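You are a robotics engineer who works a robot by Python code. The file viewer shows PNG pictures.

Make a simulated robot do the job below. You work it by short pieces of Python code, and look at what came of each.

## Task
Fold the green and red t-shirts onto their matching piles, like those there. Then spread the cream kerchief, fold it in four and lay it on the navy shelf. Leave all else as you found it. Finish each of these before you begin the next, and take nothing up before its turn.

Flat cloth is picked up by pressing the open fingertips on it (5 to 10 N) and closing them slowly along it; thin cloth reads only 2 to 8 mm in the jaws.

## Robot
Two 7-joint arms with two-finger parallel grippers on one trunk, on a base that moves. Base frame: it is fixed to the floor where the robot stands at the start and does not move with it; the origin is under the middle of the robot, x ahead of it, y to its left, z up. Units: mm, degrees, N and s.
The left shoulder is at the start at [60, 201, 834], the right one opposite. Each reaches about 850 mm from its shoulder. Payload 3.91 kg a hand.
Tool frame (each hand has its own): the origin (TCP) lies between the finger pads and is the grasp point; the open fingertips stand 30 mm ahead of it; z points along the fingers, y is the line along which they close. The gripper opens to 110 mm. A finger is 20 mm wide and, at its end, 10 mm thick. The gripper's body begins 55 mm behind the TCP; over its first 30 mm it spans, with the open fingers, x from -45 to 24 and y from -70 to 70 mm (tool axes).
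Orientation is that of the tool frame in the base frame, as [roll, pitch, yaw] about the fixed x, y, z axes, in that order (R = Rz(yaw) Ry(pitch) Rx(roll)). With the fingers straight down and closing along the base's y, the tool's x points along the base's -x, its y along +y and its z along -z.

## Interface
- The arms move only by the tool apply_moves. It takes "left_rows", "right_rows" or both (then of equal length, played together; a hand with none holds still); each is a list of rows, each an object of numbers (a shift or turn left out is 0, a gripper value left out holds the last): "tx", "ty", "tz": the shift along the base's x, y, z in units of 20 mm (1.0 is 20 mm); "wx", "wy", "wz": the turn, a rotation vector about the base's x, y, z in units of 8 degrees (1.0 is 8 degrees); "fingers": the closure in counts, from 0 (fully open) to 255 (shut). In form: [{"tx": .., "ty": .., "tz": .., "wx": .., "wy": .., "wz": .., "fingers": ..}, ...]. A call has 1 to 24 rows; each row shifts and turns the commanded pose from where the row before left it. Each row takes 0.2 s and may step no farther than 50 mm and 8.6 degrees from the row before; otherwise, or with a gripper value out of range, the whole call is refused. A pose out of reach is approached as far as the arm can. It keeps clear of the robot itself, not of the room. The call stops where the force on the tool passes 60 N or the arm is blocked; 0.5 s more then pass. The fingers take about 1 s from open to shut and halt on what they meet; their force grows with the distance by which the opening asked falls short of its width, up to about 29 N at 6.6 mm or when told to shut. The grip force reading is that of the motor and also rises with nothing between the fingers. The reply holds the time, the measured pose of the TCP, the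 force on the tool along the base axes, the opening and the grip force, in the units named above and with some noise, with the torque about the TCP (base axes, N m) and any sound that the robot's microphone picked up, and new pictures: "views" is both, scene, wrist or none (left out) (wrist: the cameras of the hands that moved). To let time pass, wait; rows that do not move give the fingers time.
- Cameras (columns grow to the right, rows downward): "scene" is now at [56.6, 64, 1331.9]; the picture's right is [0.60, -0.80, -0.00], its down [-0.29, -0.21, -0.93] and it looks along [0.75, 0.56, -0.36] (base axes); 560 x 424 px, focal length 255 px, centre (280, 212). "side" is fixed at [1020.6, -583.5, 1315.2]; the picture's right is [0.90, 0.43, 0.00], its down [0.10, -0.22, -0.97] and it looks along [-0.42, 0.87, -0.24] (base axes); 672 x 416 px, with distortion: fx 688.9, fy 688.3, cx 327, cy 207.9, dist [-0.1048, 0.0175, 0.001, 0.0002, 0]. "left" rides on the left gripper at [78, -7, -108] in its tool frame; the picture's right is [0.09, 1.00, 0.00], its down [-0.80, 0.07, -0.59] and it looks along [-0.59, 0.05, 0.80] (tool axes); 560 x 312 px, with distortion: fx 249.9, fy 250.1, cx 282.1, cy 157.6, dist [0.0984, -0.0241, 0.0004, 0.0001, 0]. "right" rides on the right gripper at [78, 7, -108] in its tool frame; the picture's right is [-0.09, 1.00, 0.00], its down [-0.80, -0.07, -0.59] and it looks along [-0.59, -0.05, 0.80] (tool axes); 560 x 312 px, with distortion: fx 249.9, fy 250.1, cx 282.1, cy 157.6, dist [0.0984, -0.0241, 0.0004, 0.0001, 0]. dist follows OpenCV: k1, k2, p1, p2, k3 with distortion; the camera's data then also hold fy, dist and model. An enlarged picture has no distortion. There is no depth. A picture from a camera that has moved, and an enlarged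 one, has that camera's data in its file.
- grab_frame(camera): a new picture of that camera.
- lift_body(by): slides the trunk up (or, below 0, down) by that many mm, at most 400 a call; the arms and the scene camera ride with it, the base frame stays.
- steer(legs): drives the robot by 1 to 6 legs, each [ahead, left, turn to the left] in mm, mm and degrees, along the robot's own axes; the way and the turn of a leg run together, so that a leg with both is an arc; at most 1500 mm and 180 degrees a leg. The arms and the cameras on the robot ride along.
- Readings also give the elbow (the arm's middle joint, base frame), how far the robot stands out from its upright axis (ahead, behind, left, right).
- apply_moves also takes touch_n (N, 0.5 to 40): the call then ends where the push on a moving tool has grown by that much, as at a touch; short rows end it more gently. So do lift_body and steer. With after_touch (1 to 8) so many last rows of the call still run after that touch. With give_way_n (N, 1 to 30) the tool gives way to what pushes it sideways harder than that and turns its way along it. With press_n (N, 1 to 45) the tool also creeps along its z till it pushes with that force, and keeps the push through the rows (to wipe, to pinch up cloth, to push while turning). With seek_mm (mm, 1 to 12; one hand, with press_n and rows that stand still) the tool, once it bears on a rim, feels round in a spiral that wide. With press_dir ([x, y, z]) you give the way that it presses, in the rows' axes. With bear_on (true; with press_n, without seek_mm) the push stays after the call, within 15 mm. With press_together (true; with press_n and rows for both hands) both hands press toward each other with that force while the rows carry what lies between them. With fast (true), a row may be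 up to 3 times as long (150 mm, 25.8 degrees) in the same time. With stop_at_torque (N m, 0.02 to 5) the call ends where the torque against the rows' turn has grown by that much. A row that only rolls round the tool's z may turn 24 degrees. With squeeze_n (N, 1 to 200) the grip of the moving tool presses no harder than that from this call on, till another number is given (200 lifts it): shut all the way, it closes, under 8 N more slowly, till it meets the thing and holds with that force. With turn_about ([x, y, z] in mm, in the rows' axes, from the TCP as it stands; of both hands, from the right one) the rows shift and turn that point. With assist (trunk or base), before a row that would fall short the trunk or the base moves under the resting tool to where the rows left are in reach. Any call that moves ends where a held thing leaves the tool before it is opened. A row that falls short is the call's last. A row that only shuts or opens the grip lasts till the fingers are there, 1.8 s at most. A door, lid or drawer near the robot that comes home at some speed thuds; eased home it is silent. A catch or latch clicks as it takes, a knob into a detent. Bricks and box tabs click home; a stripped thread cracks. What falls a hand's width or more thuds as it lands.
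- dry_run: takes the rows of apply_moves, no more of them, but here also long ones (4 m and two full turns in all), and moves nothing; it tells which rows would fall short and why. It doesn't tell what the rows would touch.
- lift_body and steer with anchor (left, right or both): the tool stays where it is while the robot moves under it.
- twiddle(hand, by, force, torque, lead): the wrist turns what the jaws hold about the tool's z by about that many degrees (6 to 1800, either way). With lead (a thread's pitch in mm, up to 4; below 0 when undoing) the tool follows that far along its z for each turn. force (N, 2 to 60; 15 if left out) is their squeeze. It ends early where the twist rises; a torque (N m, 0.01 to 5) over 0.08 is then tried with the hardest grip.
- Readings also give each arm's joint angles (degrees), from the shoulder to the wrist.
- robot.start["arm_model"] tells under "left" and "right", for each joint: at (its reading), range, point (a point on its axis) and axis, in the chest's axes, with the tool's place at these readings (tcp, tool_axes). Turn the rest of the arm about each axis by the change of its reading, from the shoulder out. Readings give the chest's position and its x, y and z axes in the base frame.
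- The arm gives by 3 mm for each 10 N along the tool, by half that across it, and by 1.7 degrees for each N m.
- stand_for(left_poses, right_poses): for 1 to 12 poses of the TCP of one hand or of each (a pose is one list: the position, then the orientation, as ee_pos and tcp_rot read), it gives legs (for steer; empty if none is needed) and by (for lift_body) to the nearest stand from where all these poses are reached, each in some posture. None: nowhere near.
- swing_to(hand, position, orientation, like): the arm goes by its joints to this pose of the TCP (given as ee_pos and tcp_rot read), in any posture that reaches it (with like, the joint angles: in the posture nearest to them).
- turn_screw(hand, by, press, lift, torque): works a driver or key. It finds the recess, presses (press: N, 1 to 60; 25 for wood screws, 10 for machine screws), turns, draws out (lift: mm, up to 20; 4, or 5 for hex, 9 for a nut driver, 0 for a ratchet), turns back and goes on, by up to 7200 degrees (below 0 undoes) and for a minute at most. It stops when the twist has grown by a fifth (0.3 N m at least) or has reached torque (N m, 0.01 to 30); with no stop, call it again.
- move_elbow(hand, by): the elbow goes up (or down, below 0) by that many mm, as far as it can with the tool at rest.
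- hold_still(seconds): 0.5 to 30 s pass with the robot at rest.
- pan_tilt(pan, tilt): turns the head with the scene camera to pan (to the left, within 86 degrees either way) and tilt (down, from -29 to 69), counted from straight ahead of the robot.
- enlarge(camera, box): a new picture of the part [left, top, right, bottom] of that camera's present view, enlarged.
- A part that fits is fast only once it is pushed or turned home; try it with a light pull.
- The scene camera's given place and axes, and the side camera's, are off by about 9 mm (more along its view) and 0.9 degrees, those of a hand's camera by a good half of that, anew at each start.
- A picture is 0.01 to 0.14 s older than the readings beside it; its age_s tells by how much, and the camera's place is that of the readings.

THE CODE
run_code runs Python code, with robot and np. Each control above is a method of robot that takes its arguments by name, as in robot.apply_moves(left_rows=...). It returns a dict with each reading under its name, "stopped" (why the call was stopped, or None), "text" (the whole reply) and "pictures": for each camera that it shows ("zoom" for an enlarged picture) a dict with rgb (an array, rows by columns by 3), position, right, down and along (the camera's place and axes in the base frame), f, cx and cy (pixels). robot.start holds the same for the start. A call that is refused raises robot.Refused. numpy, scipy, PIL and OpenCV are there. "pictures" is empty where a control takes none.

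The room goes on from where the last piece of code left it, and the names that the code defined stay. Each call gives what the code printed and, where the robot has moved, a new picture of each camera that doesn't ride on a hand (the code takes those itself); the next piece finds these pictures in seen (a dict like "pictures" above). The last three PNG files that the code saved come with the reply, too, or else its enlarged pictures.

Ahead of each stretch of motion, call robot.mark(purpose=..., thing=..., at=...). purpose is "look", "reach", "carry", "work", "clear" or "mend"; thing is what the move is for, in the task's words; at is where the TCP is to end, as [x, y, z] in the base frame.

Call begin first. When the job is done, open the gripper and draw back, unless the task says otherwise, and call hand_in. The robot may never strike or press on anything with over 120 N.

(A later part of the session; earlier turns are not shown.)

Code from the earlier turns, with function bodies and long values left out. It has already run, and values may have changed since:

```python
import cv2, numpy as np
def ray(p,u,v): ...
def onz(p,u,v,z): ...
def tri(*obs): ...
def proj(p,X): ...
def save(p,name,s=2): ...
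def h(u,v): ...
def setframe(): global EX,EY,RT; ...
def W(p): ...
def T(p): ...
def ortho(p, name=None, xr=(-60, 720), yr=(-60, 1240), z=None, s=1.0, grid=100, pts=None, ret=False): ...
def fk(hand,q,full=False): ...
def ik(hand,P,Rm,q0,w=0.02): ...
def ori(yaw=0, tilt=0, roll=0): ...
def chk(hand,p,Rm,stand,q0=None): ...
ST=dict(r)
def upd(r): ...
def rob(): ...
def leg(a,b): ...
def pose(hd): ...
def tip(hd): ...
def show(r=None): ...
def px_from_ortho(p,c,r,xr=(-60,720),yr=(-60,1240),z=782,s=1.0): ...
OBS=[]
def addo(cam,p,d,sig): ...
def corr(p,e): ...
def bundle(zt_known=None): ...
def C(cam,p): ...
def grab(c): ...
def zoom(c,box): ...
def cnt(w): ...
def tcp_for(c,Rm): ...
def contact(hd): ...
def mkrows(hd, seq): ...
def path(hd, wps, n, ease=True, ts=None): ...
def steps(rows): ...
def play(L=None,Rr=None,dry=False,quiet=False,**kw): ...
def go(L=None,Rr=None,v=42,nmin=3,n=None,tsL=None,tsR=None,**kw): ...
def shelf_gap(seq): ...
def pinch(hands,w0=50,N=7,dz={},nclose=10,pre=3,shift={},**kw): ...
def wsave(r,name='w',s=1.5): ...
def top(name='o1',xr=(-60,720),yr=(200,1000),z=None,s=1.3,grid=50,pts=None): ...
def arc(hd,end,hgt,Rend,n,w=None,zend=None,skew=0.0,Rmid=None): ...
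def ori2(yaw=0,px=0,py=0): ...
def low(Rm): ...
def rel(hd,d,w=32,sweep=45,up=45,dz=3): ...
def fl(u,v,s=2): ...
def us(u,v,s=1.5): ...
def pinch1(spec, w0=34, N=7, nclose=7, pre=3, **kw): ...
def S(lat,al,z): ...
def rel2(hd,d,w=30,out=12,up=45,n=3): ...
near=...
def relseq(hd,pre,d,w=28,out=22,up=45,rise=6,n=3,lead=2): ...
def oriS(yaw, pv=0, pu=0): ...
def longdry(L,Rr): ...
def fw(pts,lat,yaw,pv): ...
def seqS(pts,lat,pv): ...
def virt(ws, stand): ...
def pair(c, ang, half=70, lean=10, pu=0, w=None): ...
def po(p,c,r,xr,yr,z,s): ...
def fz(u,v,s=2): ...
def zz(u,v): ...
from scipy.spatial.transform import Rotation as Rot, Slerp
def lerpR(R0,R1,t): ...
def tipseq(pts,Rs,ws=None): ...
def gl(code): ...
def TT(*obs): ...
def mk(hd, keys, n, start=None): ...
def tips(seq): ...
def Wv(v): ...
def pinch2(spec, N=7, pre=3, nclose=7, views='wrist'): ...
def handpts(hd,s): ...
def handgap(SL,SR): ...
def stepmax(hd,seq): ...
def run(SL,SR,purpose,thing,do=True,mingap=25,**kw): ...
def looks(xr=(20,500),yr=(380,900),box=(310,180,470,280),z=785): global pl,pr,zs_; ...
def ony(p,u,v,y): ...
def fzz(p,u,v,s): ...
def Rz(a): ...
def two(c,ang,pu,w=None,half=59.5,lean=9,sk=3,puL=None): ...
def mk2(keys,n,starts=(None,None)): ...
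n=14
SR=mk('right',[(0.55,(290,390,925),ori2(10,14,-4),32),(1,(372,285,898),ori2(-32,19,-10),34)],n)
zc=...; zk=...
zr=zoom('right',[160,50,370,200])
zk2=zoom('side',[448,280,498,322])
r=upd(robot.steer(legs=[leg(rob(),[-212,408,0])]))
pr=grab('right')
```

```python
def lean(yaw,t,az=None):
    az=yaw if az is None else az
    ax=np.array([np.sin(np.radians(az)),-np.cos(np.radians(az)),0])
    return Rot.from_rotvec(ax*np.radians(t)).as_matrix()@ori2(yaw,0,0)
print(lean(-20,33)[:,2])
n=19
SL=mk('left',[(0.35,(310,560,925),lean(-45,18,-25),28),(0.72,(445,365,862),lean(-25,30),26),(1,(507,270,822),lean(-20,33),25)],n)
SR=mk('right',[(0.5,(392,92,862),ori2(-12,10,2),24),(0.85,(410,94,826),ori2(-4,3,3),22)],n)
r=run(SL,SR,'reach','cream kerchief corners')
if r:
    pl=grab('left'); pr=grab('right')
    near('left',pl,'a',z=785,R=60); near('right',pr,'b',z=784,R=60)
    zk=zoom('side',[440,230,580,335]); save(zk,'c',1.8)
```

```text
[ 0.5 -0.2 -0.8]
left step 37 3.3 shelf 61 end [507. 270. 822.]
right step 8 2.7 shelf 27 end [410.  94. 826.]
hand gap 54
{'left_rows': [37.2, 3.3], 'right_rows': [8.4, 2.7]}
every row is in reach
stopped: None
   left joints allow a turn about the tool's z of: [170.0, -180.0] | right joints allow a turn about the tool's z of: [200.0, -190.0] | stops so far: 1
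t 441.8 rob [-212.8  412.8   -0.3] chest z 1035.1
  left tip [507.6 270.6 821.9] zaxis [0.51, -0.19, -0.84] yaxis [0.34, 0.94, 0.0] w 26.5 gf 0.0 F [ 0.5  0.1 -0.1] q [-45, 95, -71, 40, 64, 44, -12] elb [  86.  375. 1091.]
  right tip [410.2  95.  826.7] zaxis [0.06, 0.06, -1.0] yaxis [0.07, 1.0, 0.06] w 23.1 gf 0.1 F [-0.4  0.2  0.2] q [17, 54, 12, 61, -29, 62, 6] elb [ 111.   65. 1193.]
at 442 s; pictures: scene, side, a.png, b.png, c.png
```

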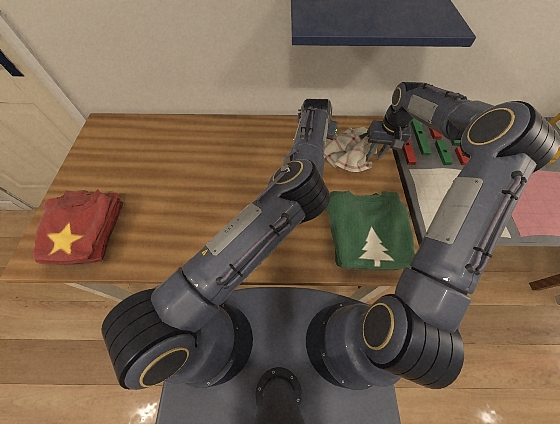

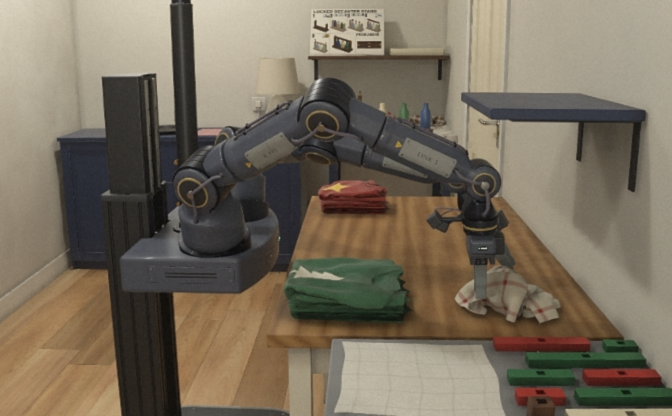

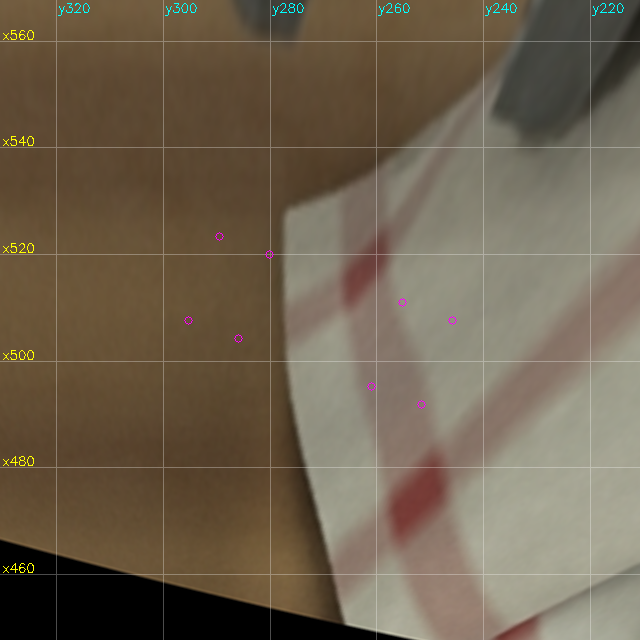

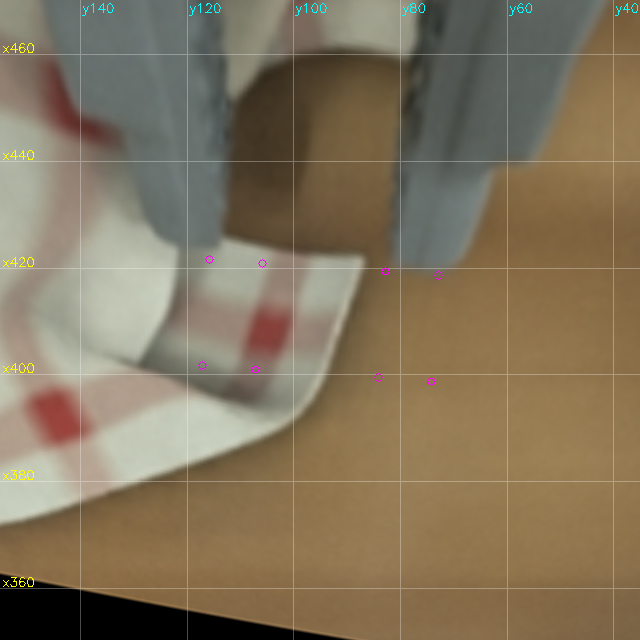

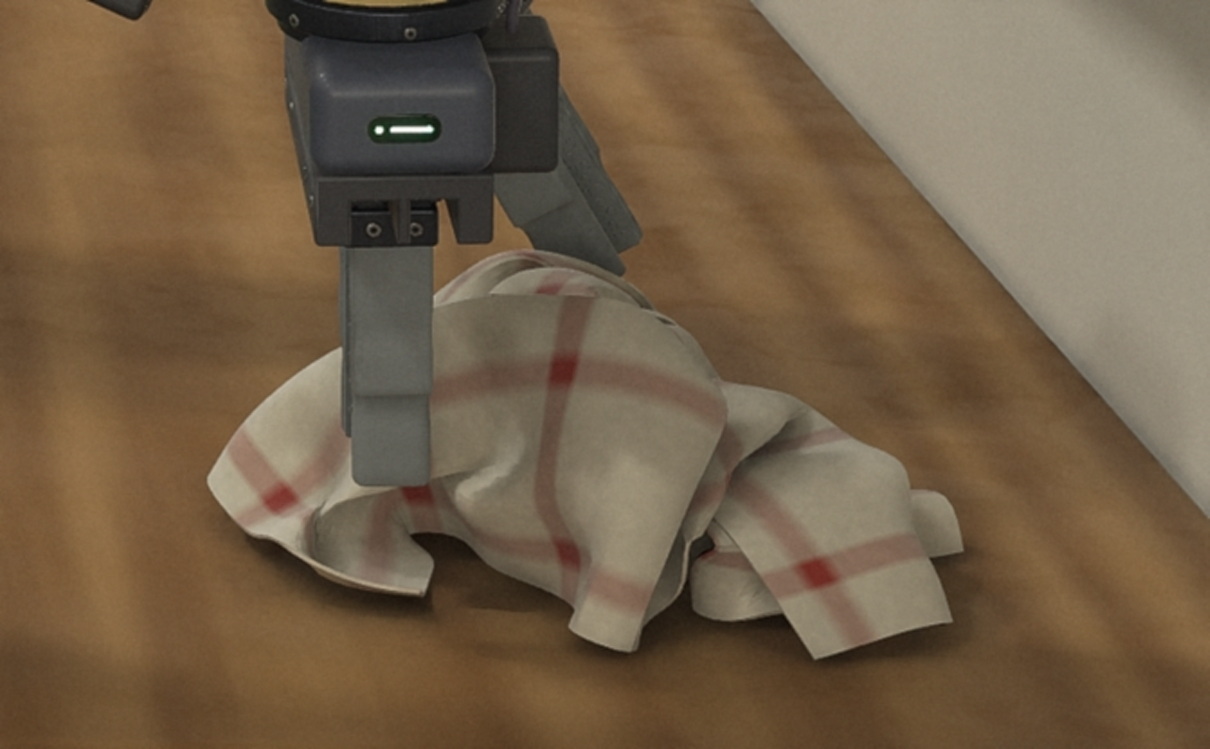

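```python
n=5
SL=mk('left',[(1,(512,263,791),lean(-20,33),None)],n)
SR=mk('right',[(0.5,(413,99,806),ori2(-8,1,1),None),(1,(413,101.5,785),ori2(-10,0,0),None)],n)
r=run(SL,SR,'reach','cream kerchief corners')
if r:
    r=pinch2({'left':(-3.5,-10),'right':(1.5,8)},N=6.5,pre=4,nclose=7)
    pl=grab('left'); pr=grab('right')
    save(np.vstack([pl['rgb'][::-1,::-1],pr['rgb'][::-1,::-1]]),'a',1.9)
    zk=zoom('side',[440,230,580,335]); save(zk,'c',1.8)
```

```text
left step 10 0.0 shelf 93 end [512. 263. 791.]
right step 11 2.0 shelf 53 end [413. 102. 785.]
hand gap 41
{'left_rows': [9.5, 0.0], 'right_rows': [11.0, 2.0]}
every row is in reach
stopped: None
   left joints allow a turn about the tool's z of: [170.0, -180.0] | right joints allow a turn about the tool's z of: [190.0, -200.0] | stops so far: 1
t 443.6 rob [-212.8  412.8   -0.3] chest z 1035.1
  left tip [511.6 263.4 791.2] zaxis [0.51, -0.19, -0.84] yaxis [0.34, 0.94, 0.0] w 26.5 gf 0.1 F [ 0.5  0.2 -0.3] q [-43, 98, -70, 36, 63, 43, -9] elb [  94.  379. 1067.]
  right tip [412.9 101.  784.1] zaxis [-0.0, 0.0, -1.0] yaxis [0.18, 0.98, 0.0] w 20.0 gf 0.1 F [-0.2 -0.2  0.4] q [14, 61, 8, 56, -30, 63, 14] elb [ 135.   84. 1165.]
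stopped: None
   left joints allow a turn about the tool's z of: [170.0, -180.0] | right joints allow a turn about the tool's z of: [190.0, -200.0] | stops so far: 1
t 446.4 rob [-212.8  412.8   -0.3] chest z 1035.1
  left tip [509.1 253.9 786.9] zaxis [0.52, -0.18, -0.84] yaxis [0.34, 0.94, 0.0] w 0.0 gf 11.2 F [1.5 1.5 5.8] q [-43, 100, -71, 34, 62, 43, -7] elb [  94.  377. 1061.]
  right tip [414.6 107.7 781.2] zaxis [0.0, -0.01, -1.0] yaxis [0.18, 0.98, -0.01] w 1.8 gf 20.0 F [-0.7 -2.1  6.6] q [13, 62, 7, 56, -30, 62, 15] elb [ 138.   88. 1164.]
at 446 s; pictures: scene, side, a.png, c.png
```

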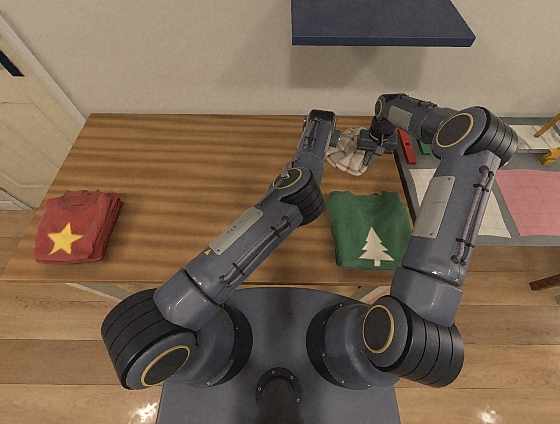

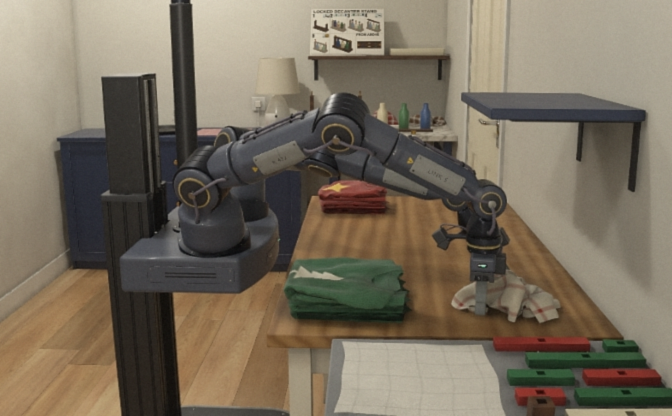

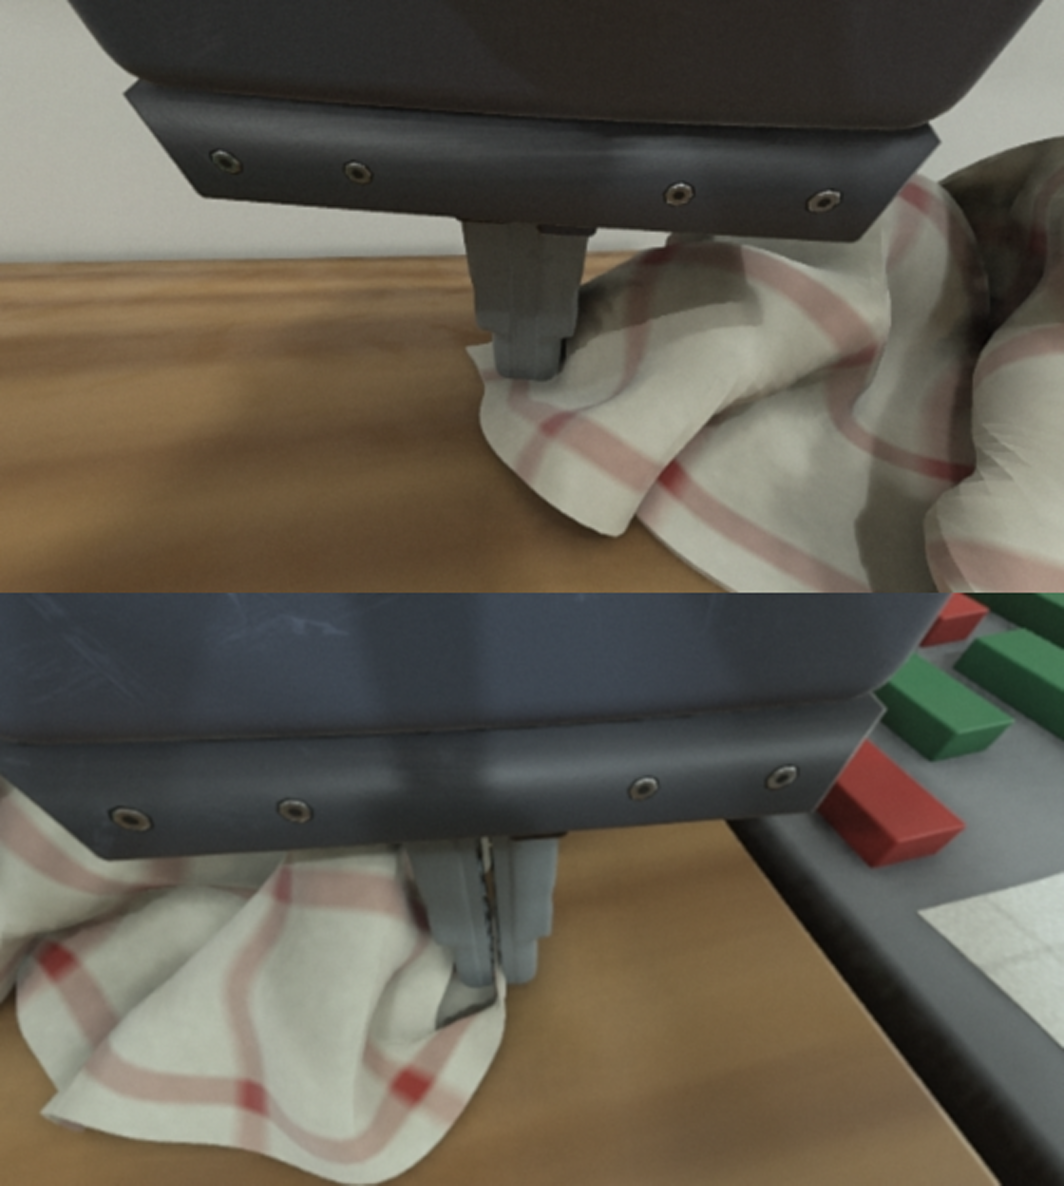

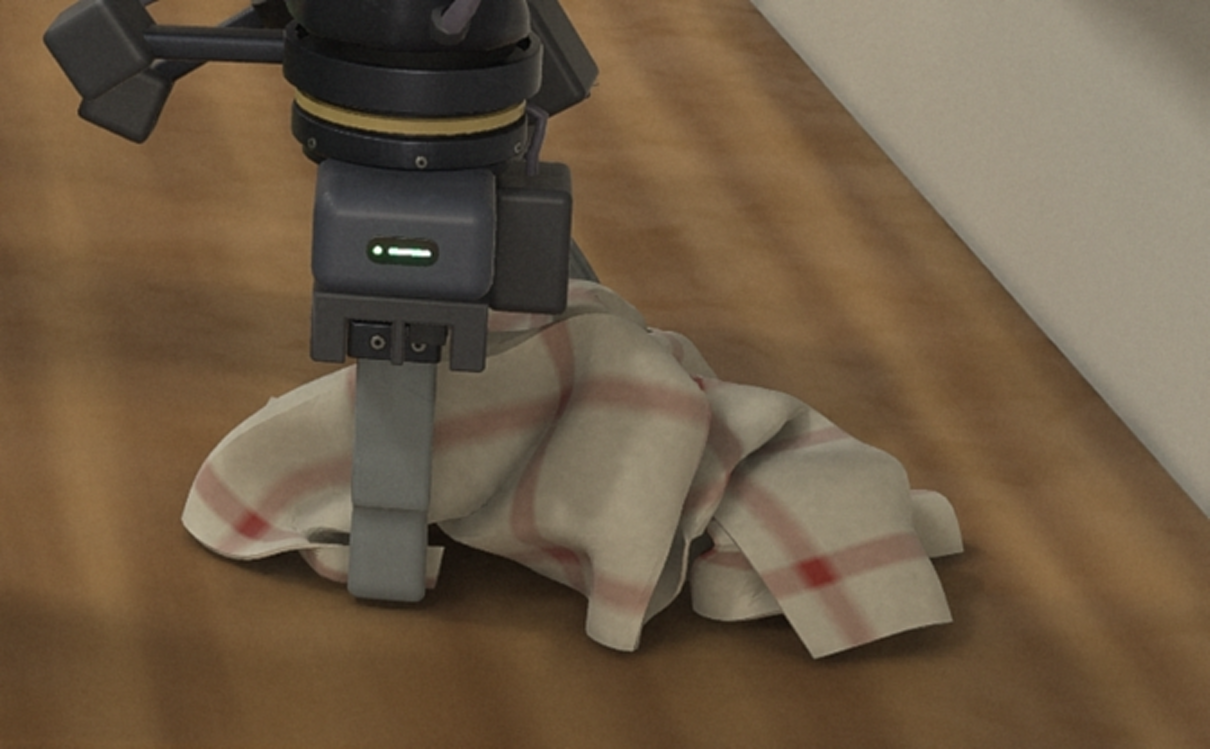

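```python
tl=tip('left'); Rl=pose('left')[1]
Rsc=lean(25,39,-58)
print(Rsc.round(2))
n=9
SL=mk('left',[(0.25,tl+[-2,2,18],Rl,12),(1,(497,292,812),Rsc,26)],n)
r=run(SL,None,'mend','cream kerchief left corner',views='wrist')
if r:
    pl2=grab('left'); save(pl2['rgb'][::-1,::-1],'a',2.2)
    near('left',pl2,'b',z=785,R=60)
    top('c',xr=(400,600),yr=(180,380),z=785,s=4,grid=20)
```

```text
[[-0.9 -0.3  0.3]
 [-0.5  0.7 -0.5]
 [-0.1 -0.6 -0.8]]
left step 10 8.4 shelf 99 end [497. 292. 812.]
hand gap 23
{'left_rows': [10.1, 8.4]}
every row is in reach
stopped: None
   left joints allow a turn about the tool's z of: [180.0, -160.0] | stops so far: 1
t 449.2 rob [-212.8  412.8   -0.3] chest z 1035.2
  left tip [495.9 291.8 808.3] zaxis [0.33, -0.54, -0.78] yaxis [-0.31, 0.72, -0.63] w 26.0 gf 0.0 F [ 0.3 -0.3 -0.3] q [-34, 87, -54, 45, 81, 50, 6] elb [ 130.  438. 1114.]
  right tip [414.8 107.9 781.2] zaxis [0.0, -0.01, -1.0] yaxis [0.18, 0.98, -0.01] w 1.8 gf 18.9 F [-0.8 -1.6  6.8] q [13, 61, 7, 57, -30, 62, 15] elb [ 137.   89. 1164.]
at 449 s; pictures: scene, side, a.png, b.png, c.png
```

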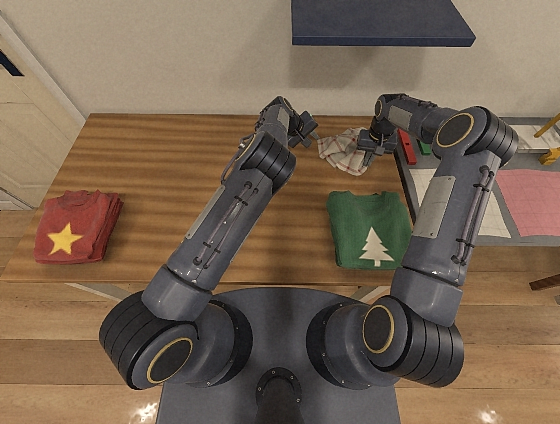

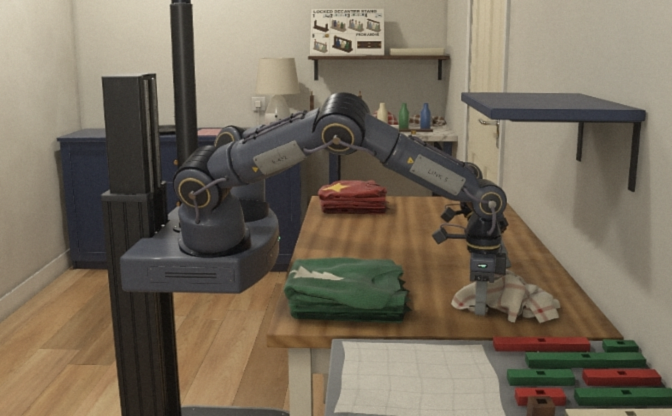

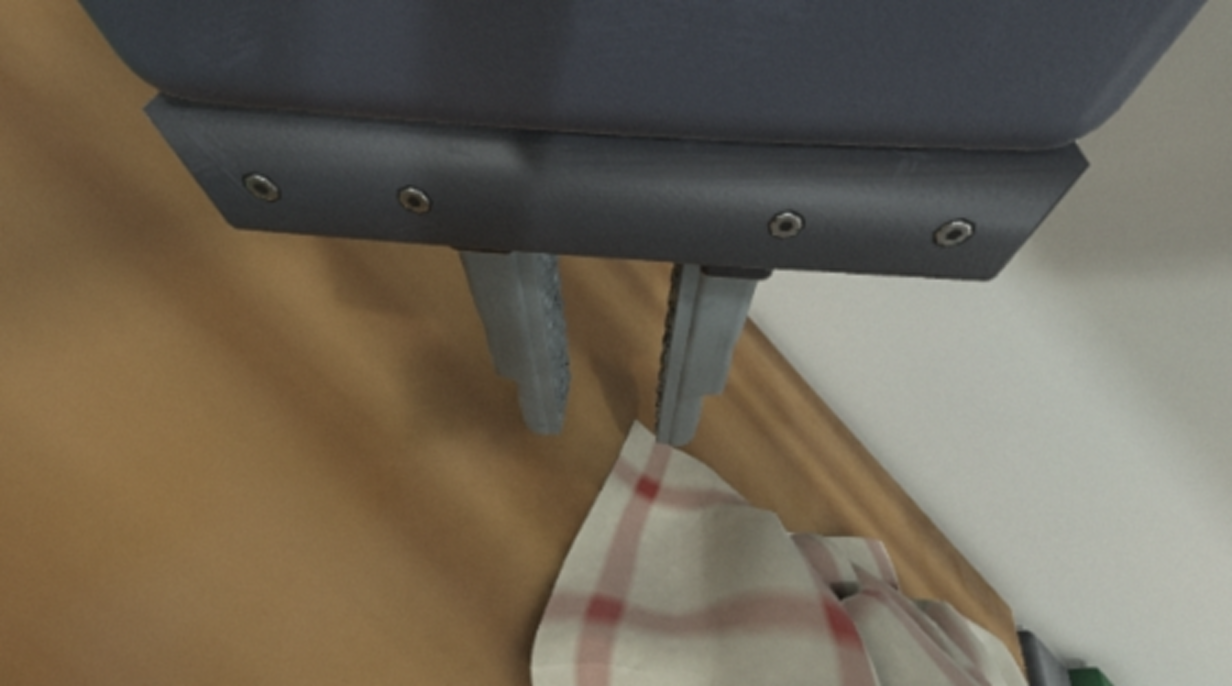

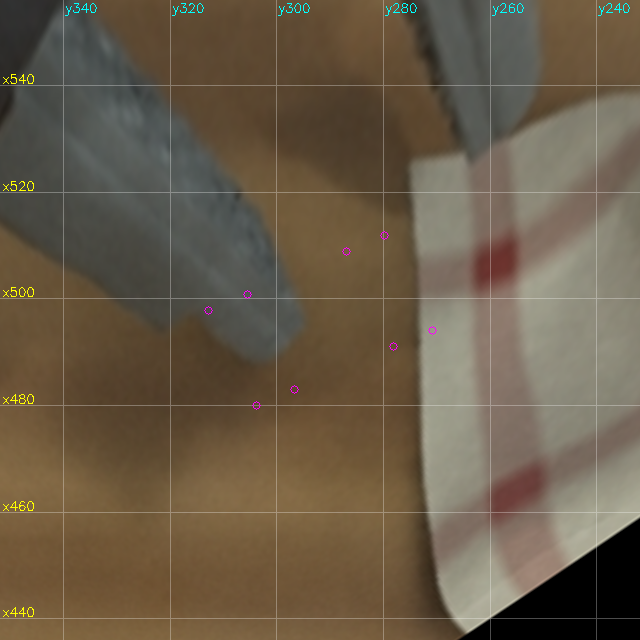

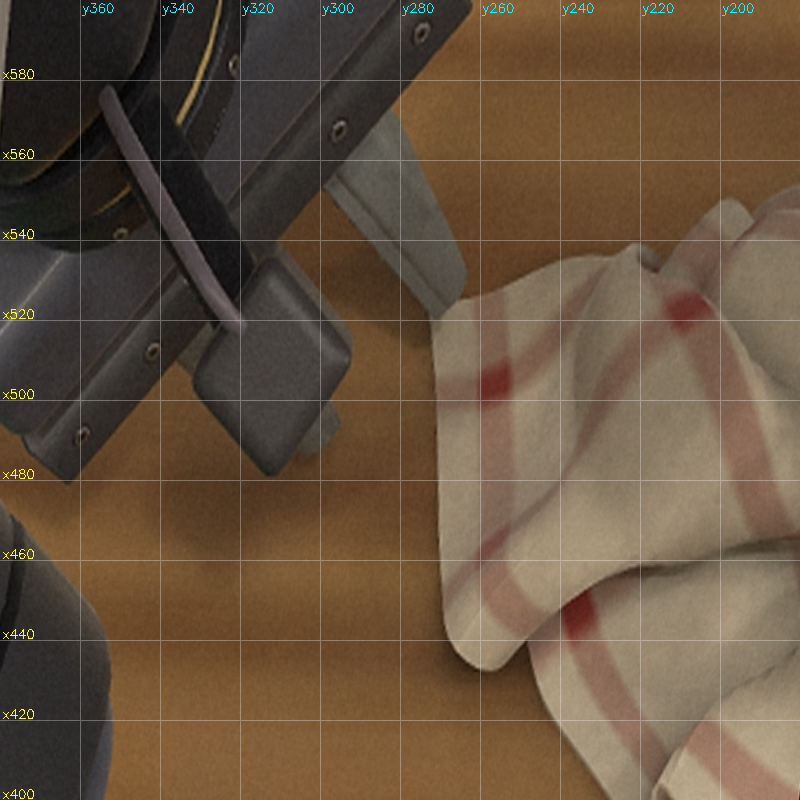

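```python
show()
pl=grab('left'); pr=grab('right')
save(np.vstack([pl['rgb'][::-1,::-1],pr['rgb'][::-1,::-1]]),'a',1.9)
ps=grab('side')
c=proj(ps,W([[480,180,790]]))[0]; print(c)
zs_=zoom('side',[int(c[0]-90),int(c[1]-60),int(c[0]+90),int(c[1]+50)]); save(zs_,'b',2)
near('left',pl,'c',783,100)
```

```text
t 449.2 rob [-212.8  412.8   -0.3] chest z 1035.2
  left tip [495.9 291.8 808.3] zaxis [0.33, -0.54, -0.78] yaxis [-0.31, 0.72, -0.63] w 26.0 gf 0.0 F [ 0.3 -0.3 -0.3] q [-34, 87, -54, 45, 81, 50, 6] elb [ 130.  438. 1114.]
  right tip [414.8 107.9 781.2] zaxis [0.0, -0.01, -1.0] yaxis [0.18, 0.98, -0.01] w 1.8 gf 18.9 F [-0.8 -1.6  6.8] q [13, 61, 7, 57, -30, 62, 15] elb [ 137.   89. 1164.]
[504.8 295.2]
at 449 s; pictures: a.png, b.png, c.png
```

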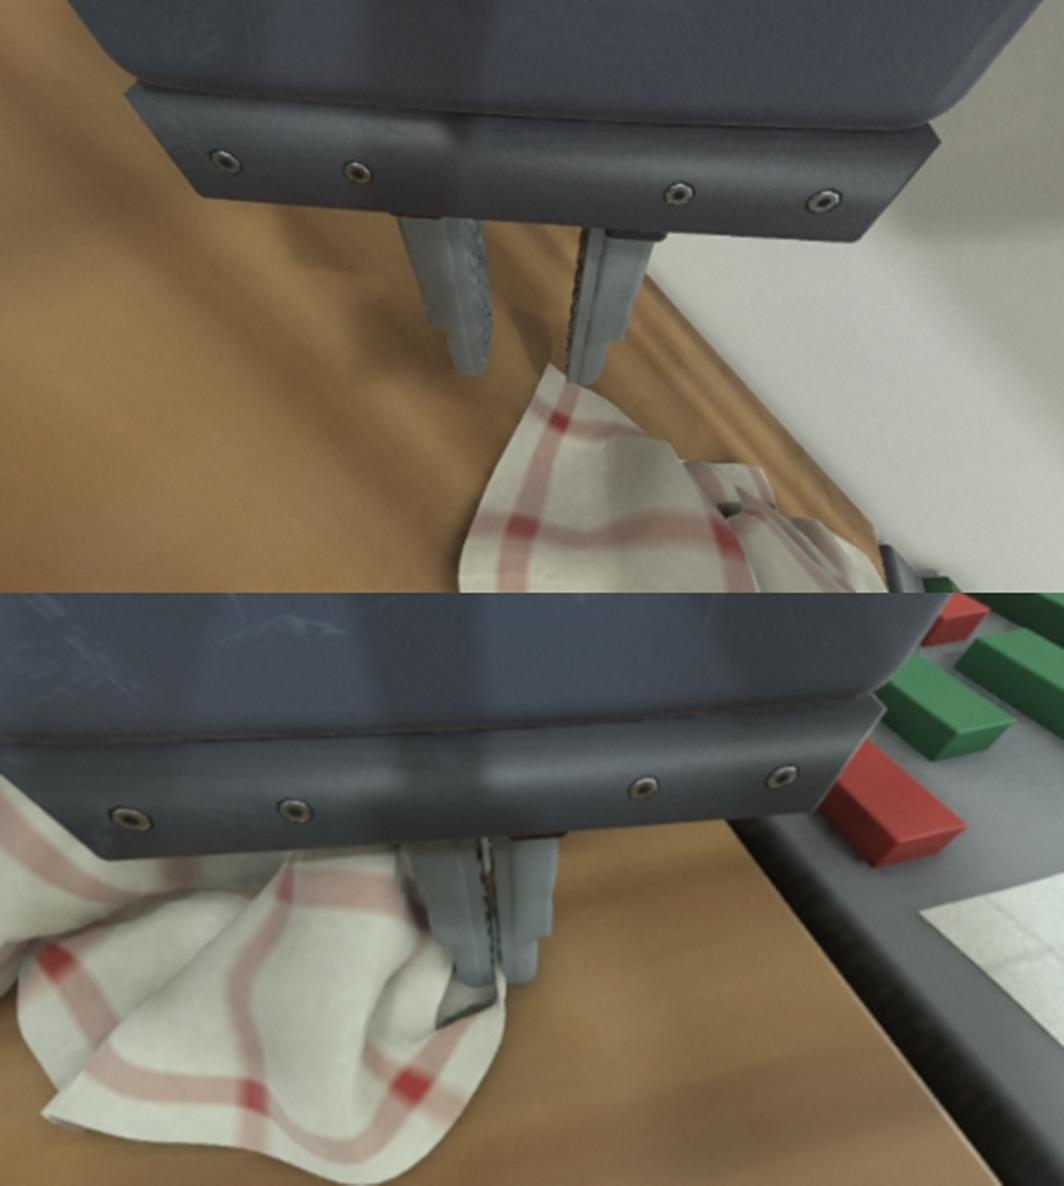

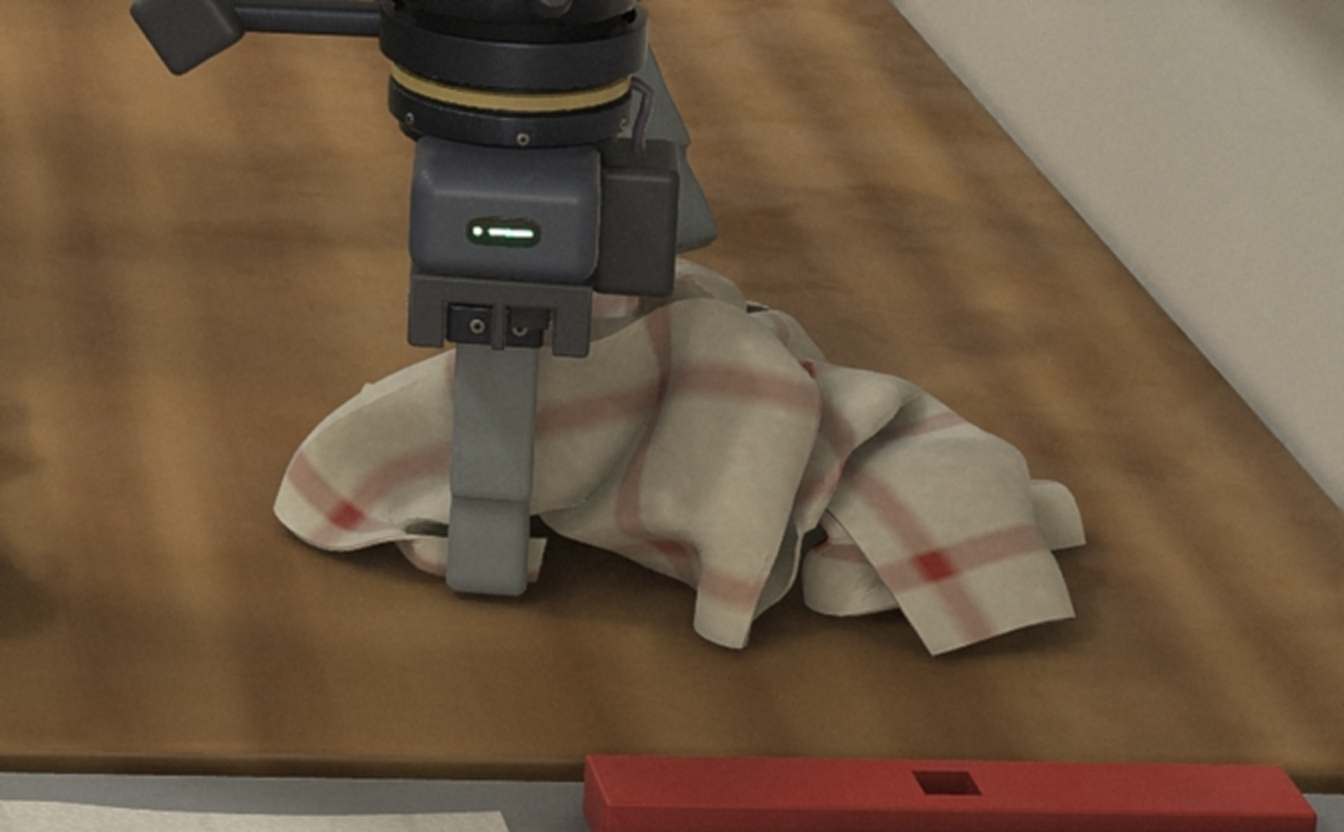

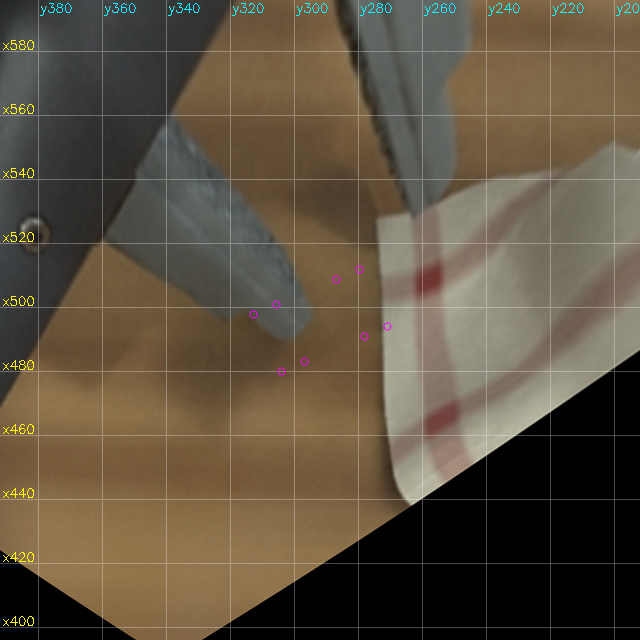

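```python
for k,v in ST.items():
    if k!='text': print(k,v)
print(OBS if len(str(OBS))<1500 else str(OBS)[:1500])
save(grab('side'),'a',2); save(grab('scene'),'b',2)
```

```text
stopped None
time 449.2
left_ee_pos [733.0, 917.0, 831.6]
left_tcp_rot [-141.2, 4.1, -131.2]
left_force [0.4, -0.2, -0.3]
left_wrist_torque [0.0, 0.03, 0.02]
left_width 26.0
left_gripper_force 0.0
left_joint angles [-33.7, 87.4, -54.0, 45.4, 81.4, 50.3, 5.9]
left_elbow [354.0, 901.0, 1114.0]
right_ee_pos [743.4, 705.1, 811.2]
right_tcp_rot [-179.7, 0.1, -167.7]
right_force [-0.1, -1.8, 6.8]
right_wrist_torque [0.07, 0.0, 0.01]
right_width 1.8
right_gripper_force 18.9
right_joint angles [12.9, 61.4, 7.4, 56.7, -30.4, 61.9, 14.9]
right_elbow [494.0, 581.0, 1164.0]
trunk travel left (down, up) [-479.0, 111.0]
robot x, y, heading [47.0, 747.1, 22.1]
stands out [720.0, 290.0, 300.0, 390.0]
chest position [52.9, 743.2, 1035.2]
chest axes [[0.9251, 0.3797, -0.0026], [-0.3797, 0.9251, 0.001], [0.0027, 0.0001, 1.0]]
head pan, tilt [0.0, 60.0]
pictures {'scene': {'position': array([  45.2,    1.4, 1268.7]), 'right': array([-0., -1.,  0.]), 'down': array([-0.9, -0. , -0.5]), 'along': array([ 0.5, -0. , -0.9]), 'f': 255.0, 'cx': 280.0, 'cy': 212.0, 'age_s': 0.042, 'rgb': array([[[142, 130, 110],
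        [146, 132, 108],
        [145, 131, 109],
        ...,
        [221, 205, 177],
        [223, 205, 178],
        [229, 208, 184]],

       [[150, 137, 117],
        [149, 135, 112],
        [147, 133, 111],
        ...,
        [217, 201, 173],
        [220, 204, 177],
        [223, 207, 179]],

       [[149, 136, 115],
        [144, 130, 110],
        [143, 128, 107],
        ...,
        [218, 203, 176],
        [220, 205, 178],
        [222, 207, 181]],

       ...,

       [[163, 125,  91],
        [162, 123,  87],
        [161, 122,  85],
        ...,
        [129,  95,  62],
        [129,  94,  61],
        [133,  99,  65]],

       [[165, 128,  90],
        [167, 129,  91],
        [164, 126,  89],
        ...,
        [135, 100,  68],
        [135,  98,  68],
        [133,  97,  65]],

       [[168, 132,  92],
        [165, 128,  90],
        [164, 127,  91],
        ...,
        [138, 104,  71],
        [136, 104,  71],
        [135, 100,  71]]], shape=(424, 560, 3), dtype=uint8)}}
left joints allow a turn about the tool's z of [180.0, -160.0]
right joints allow a turn about the tool's z of [190.0, -200.0]
left_mean force [0.32, 2.06, 6.38]
right_mean force [0.12, -1.92, 6.16]
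left hand out of reach, approached as far as the arm can row 9 (row 9: joint 6 at its end (1 is at the shoulder); short by 6.0 mm and 0.0 degrees)
stops so far 1
stopped in leg 1 the robot was blocked (the scanner: something stands in the base's way); the commanded pose is now the measured one
the trunk leant on something, up to 6 N 
the trunk leant on something, up to 5 N 
right hand out of reach, approached as far as the arm can row 1
[('side', {'position': array([1020.6, -583.5, 1315.2]), 'right': array([0.9, 0.4, 0. ]), 'down': array([ 0.1, -0.2, -1. ]), 'along': array([-0.4,  0.9, -0.2]), 'f': 1260.9, 'cx': 123.2, 'cy': 110.3, 'age_s': 0.096, 'rgb': array([[[ 57,  57,  57],
        [ 56,  56,  57],
        [ 54,  55,  55],
        ...,
        [ 90,  81,  67],
        [ 89,  81,  67],
        [ 88,  80,  67]],

       [[ 50,  49,  51],
        [ 51,  51,  52],
        [ 51,  51,  52],
        ...,
        [ 91,  83,  68],
        [ 91,  83,  68],
        [ 91,  84,  69]],

       [[ 50,  51,  52],
        [ 49,  49,  50],
        [ 49,  48,  49],
        ...,
        [ 93,  84,  70],
        [ 91,  82,  69],
        [ 94,  86,  71]],

       ...,

       [[136, 103,  70],
        [135, 103,  70],
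        [133, 102,  68],
        ...,
        [128,  60,  55],
        [126,  59,  52],
        [129,  61,  55]],

       [[135, 103,  69],
        [138, 104,  71],
        [137, 104,  70],
        ...,
        [136,  53,  46],
        [138,  54,  47],
        [136,  51,  45]],

       [[136, 103,  69],
        [140, 107,  73],
        [141, 107,  74],
        ...,
        [139,  53,  44],
        [142,  55,  46],
        [139,  51,  45]]], shape=(416, 672, 3), dtype=uint8)}, 'nst', array([112. , 149.9]), 1.5), ('side', {'position': array([1020.6, -583.5, 1315.2]), 'right': array([0.9, 0.4, 0. ]), 'down': array([ 0.1, -0.2, -1. ]), 'along': array([-0.4,  0.9, -0.2]), 'f': 1260.9, 'cx': 123.2, 'cy': 110.3, 'age_
at 449 s; pictures: a.png, b.png
```

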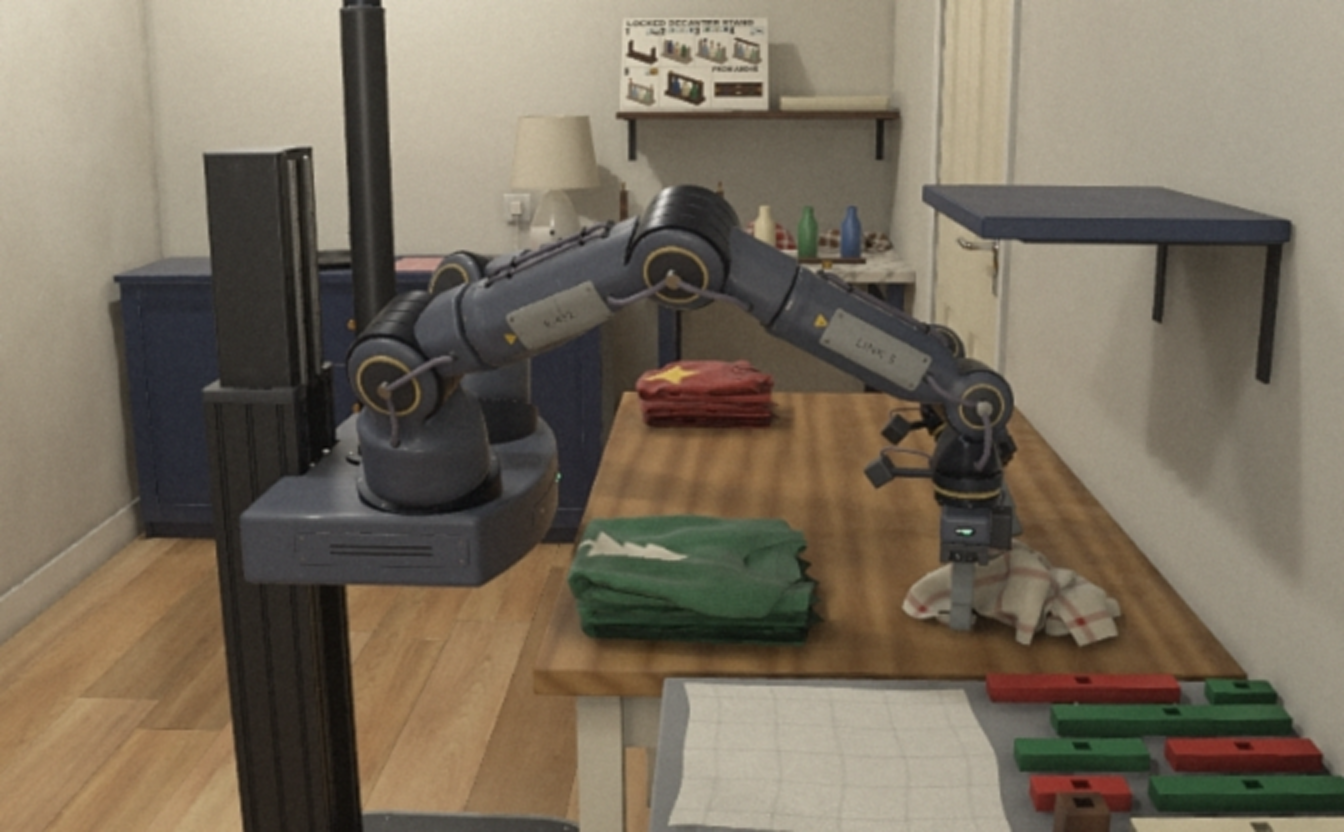

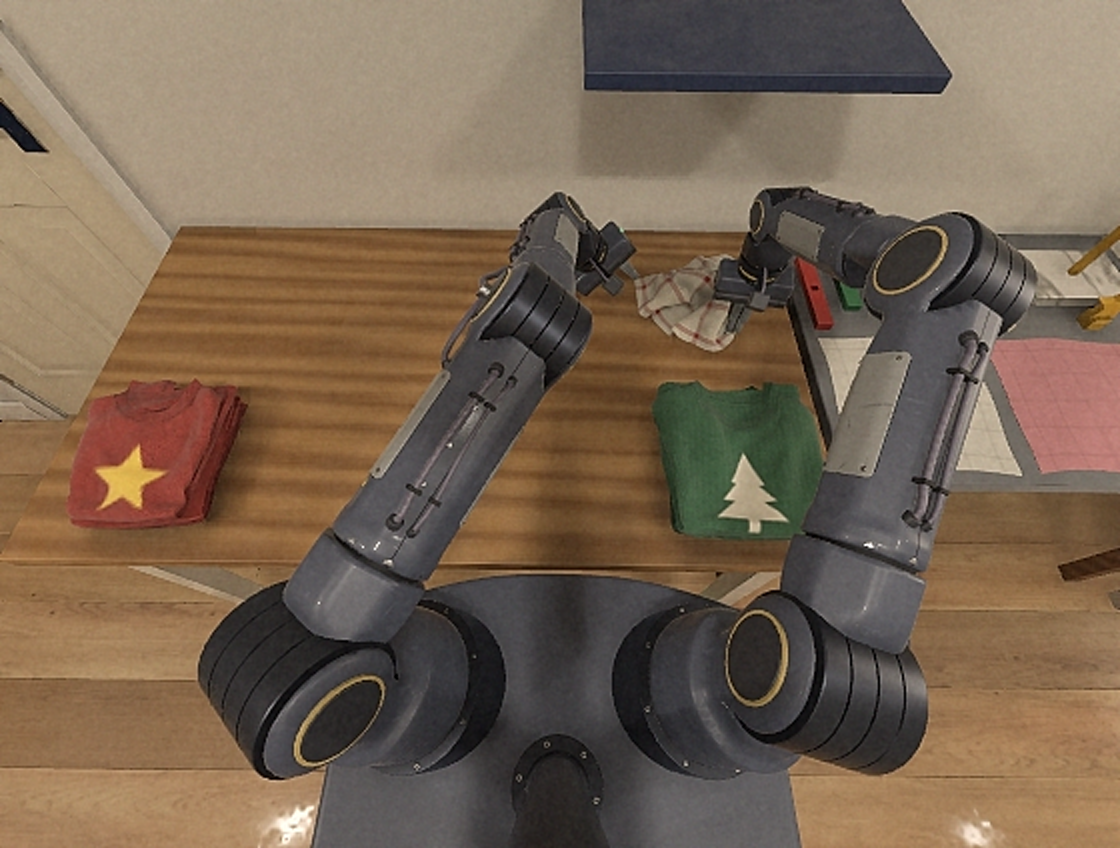

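```python
def tipc(c,R,w): return np.array(c,float)-(w/2+10)*R[:,1]
Ra=lean(36,35,-54); print(Ra.round(2))
wA=24
SL=mk('left',[(0.6,tipc((505,272,793),Ra,wA),Ra,26),(1,tipc((510,262,784),Ra,wA),Ra,26)],4)
wA=26
SL=mk('left',[(0.6,tipc((505,272,793),Ra,wA),Ra,None),(1,tipc((510,262,784),Ra,wA),Ra,None)],4)
r=run(SL,None,'reach','cream kerchief',views='wrist')
if r:
    show(); pl=grab('left'); save(pl['rgb'][::-1,::-1],'a',2); near('left',pl,'c',783,80)
```

```text
[[-0.8 -0.5  0.3]
 [-0.6  0.7 -0.5]
 [ 0.  -0.6 -0.8]]
left step 23 4.7 shelf 111 end [521. 247. 797.]
hand gap 48
{'left_rows': [22.6, 4.7]}
every row is in reach
stopped: None
   left joints allow a turn about the tool's z of: [210.0, -130.0] | stops so far: 1
t 451.1 rob [-212.8  412.8   -0.3] chest z 1035.2
  left tip [521.  246.6 797.6] zaxis [0.34, -0.46, -0.82] yaxis [-0.48, 0.66, -0.58] w 26.0 gf 0.0 F [ 0.5 -0.3 -0.4] q [-28, 98, -63, 17, 72, 53, 42] elb [ 145.  446. 1047.]
  right tip [414.7 107.9 781.2] zaxis [0.0, -0.01, -1.0] yaxis [0.18, 0.98, -0.01] w 1.8 gf 19.2 F [-0.5 -1.6  6.8] q [13, 61, 7, 57, -30, 62, 15] elb [ 137.   89. 1165.]
t 451.1 rob [-212.8  412.8   -0.3] chest z 1035.2
  left tip [521.  246.6 797.6] zaxis [0.34, -0.46, -0.82] yaxis [-0.48, 0.66, -0.58] w 26.0 gf 0.0 F [ 0.5 -0.3 -0.4] q [-28, 98, -63, 17, 72, 53, 42] elb [ 145.  446. 1047.]
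  right tip [414.7 107.9 781.2] zaxis [0.0, -0.01, -1.0] yaxis [0.18, 0.98, -0.01] w 1.8 gf 19.2 F [-0.5 -1.6  6.8] q [13, 61, 7, 57, -30, 62, 15] elb [ 137.   89. 1165.]
at 451 s; pictures: scene, side, a.png, c.png
```

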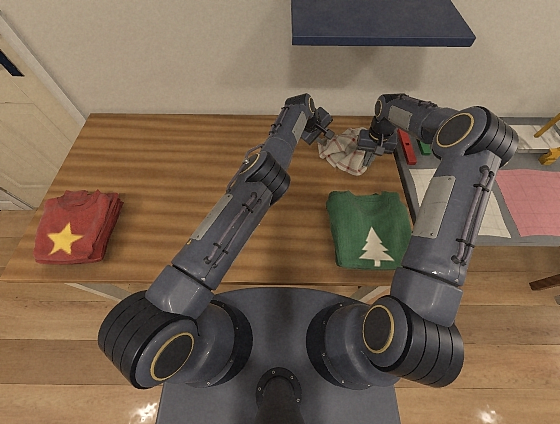

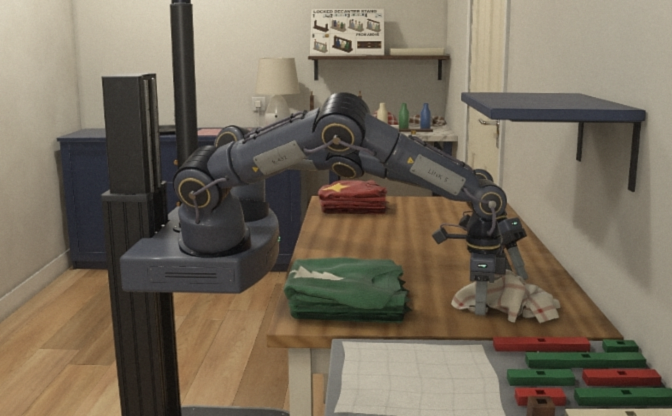

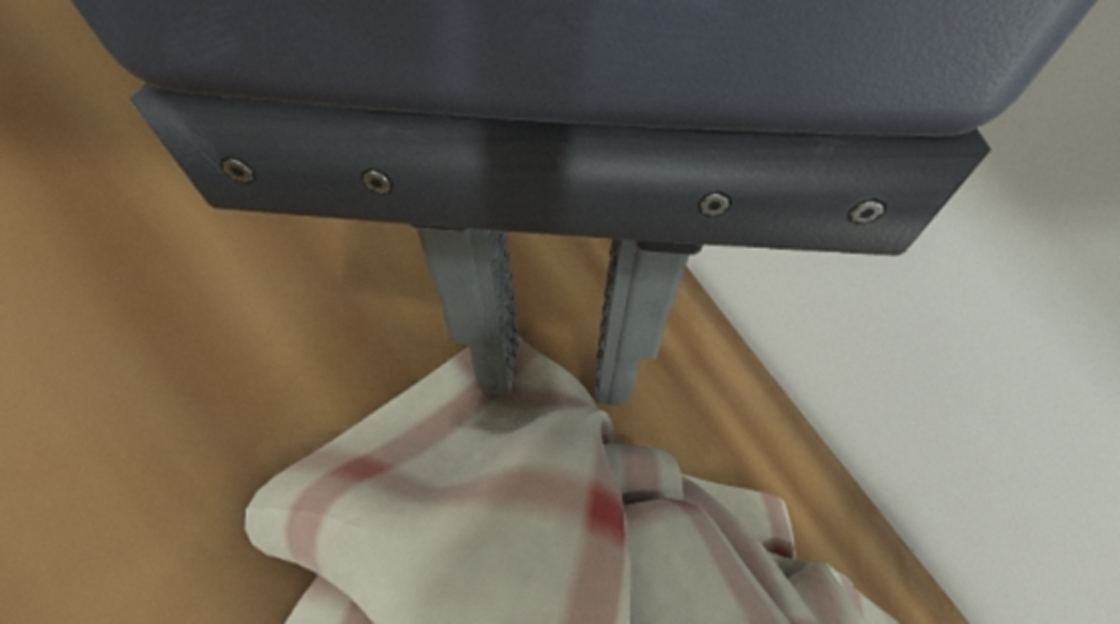

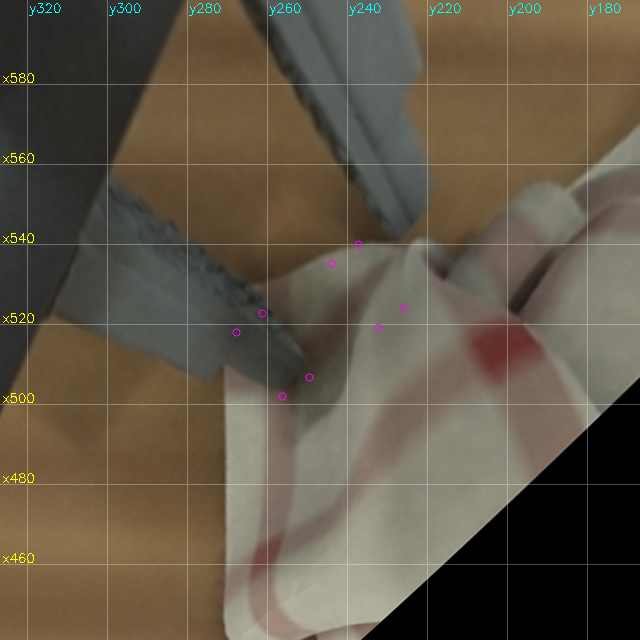

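```python
ks=[]
for t,c,tl in ((0.2,(510,262),35),(0.45,(494,286),31),(0.75,(464,332),17),(1,(443,362),6)):
    R_=lean(36,tl,-54); ks.append((t,tipc((c[0],c[1],784.3),R_,26),R_,None))
SL=mk('left',ks,15)
print([round(float((p+30*R_[:,2]+23*R_[:,1])[2]),1) for p,R_,w in SL])
r=run(SL,None,'work','cream kerchief',press_n=5,press_dir=[0,0,-1],views='wrist')
if r:
    pl=grab('left'); pr=grab('right'); save(np.vstack([pl['rgb'][::-1,::-1],pr['rgb'][::-1,::-1]]),'a',1.7); near('left',pl,'c',783,80)
    zs_=zoom('side',[400,225,580,335]); save(zs_,'b',2)
```

```text
[784.3, 784.3, 784.3, 784.5, 784.5, 784.4, 784.4, 784.6, 784.6, 784.4, 784.3, 784.2, 783.8, 783.7, 784.3]
left step 11 3.1 shelf 89 end [456. 343. 787.]
hand gap 48
{'left_rows': [11.2, 3.1]}
every row is in reach
stopped: None
   left joints allow a turn about the tool's z of: [220.0, -120.0] | stops so far: 1
t 454.6 rob [-212.8  412.8   -0.3] chest z 1035.2
  left tip [456.8 343.6 783.9] zaxis [0.06, -0.08, -0.99] yaxis [-0.59, 0.8, -0.1] w 25.7 gf 0.1 F [ 0.7 -0.8  2.3] q [-30, 96, -70, 20, 57, 78, 50] elb [ 140.  440. 1062.]
  right tip [414.7 107.9 781.2] zaxis [0.0, -0.01, -1.0] yaxis [0.18, 0.98, -0.01] w 1.8 gf 19.4 F [-0.6 -1.6  6.6] q [13, 62, 7, 57, -30, 62, 15] elb [ 138.   88. 1164.]
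at 455 s; pictures: scene, side, a.png, c.png, b.png
```

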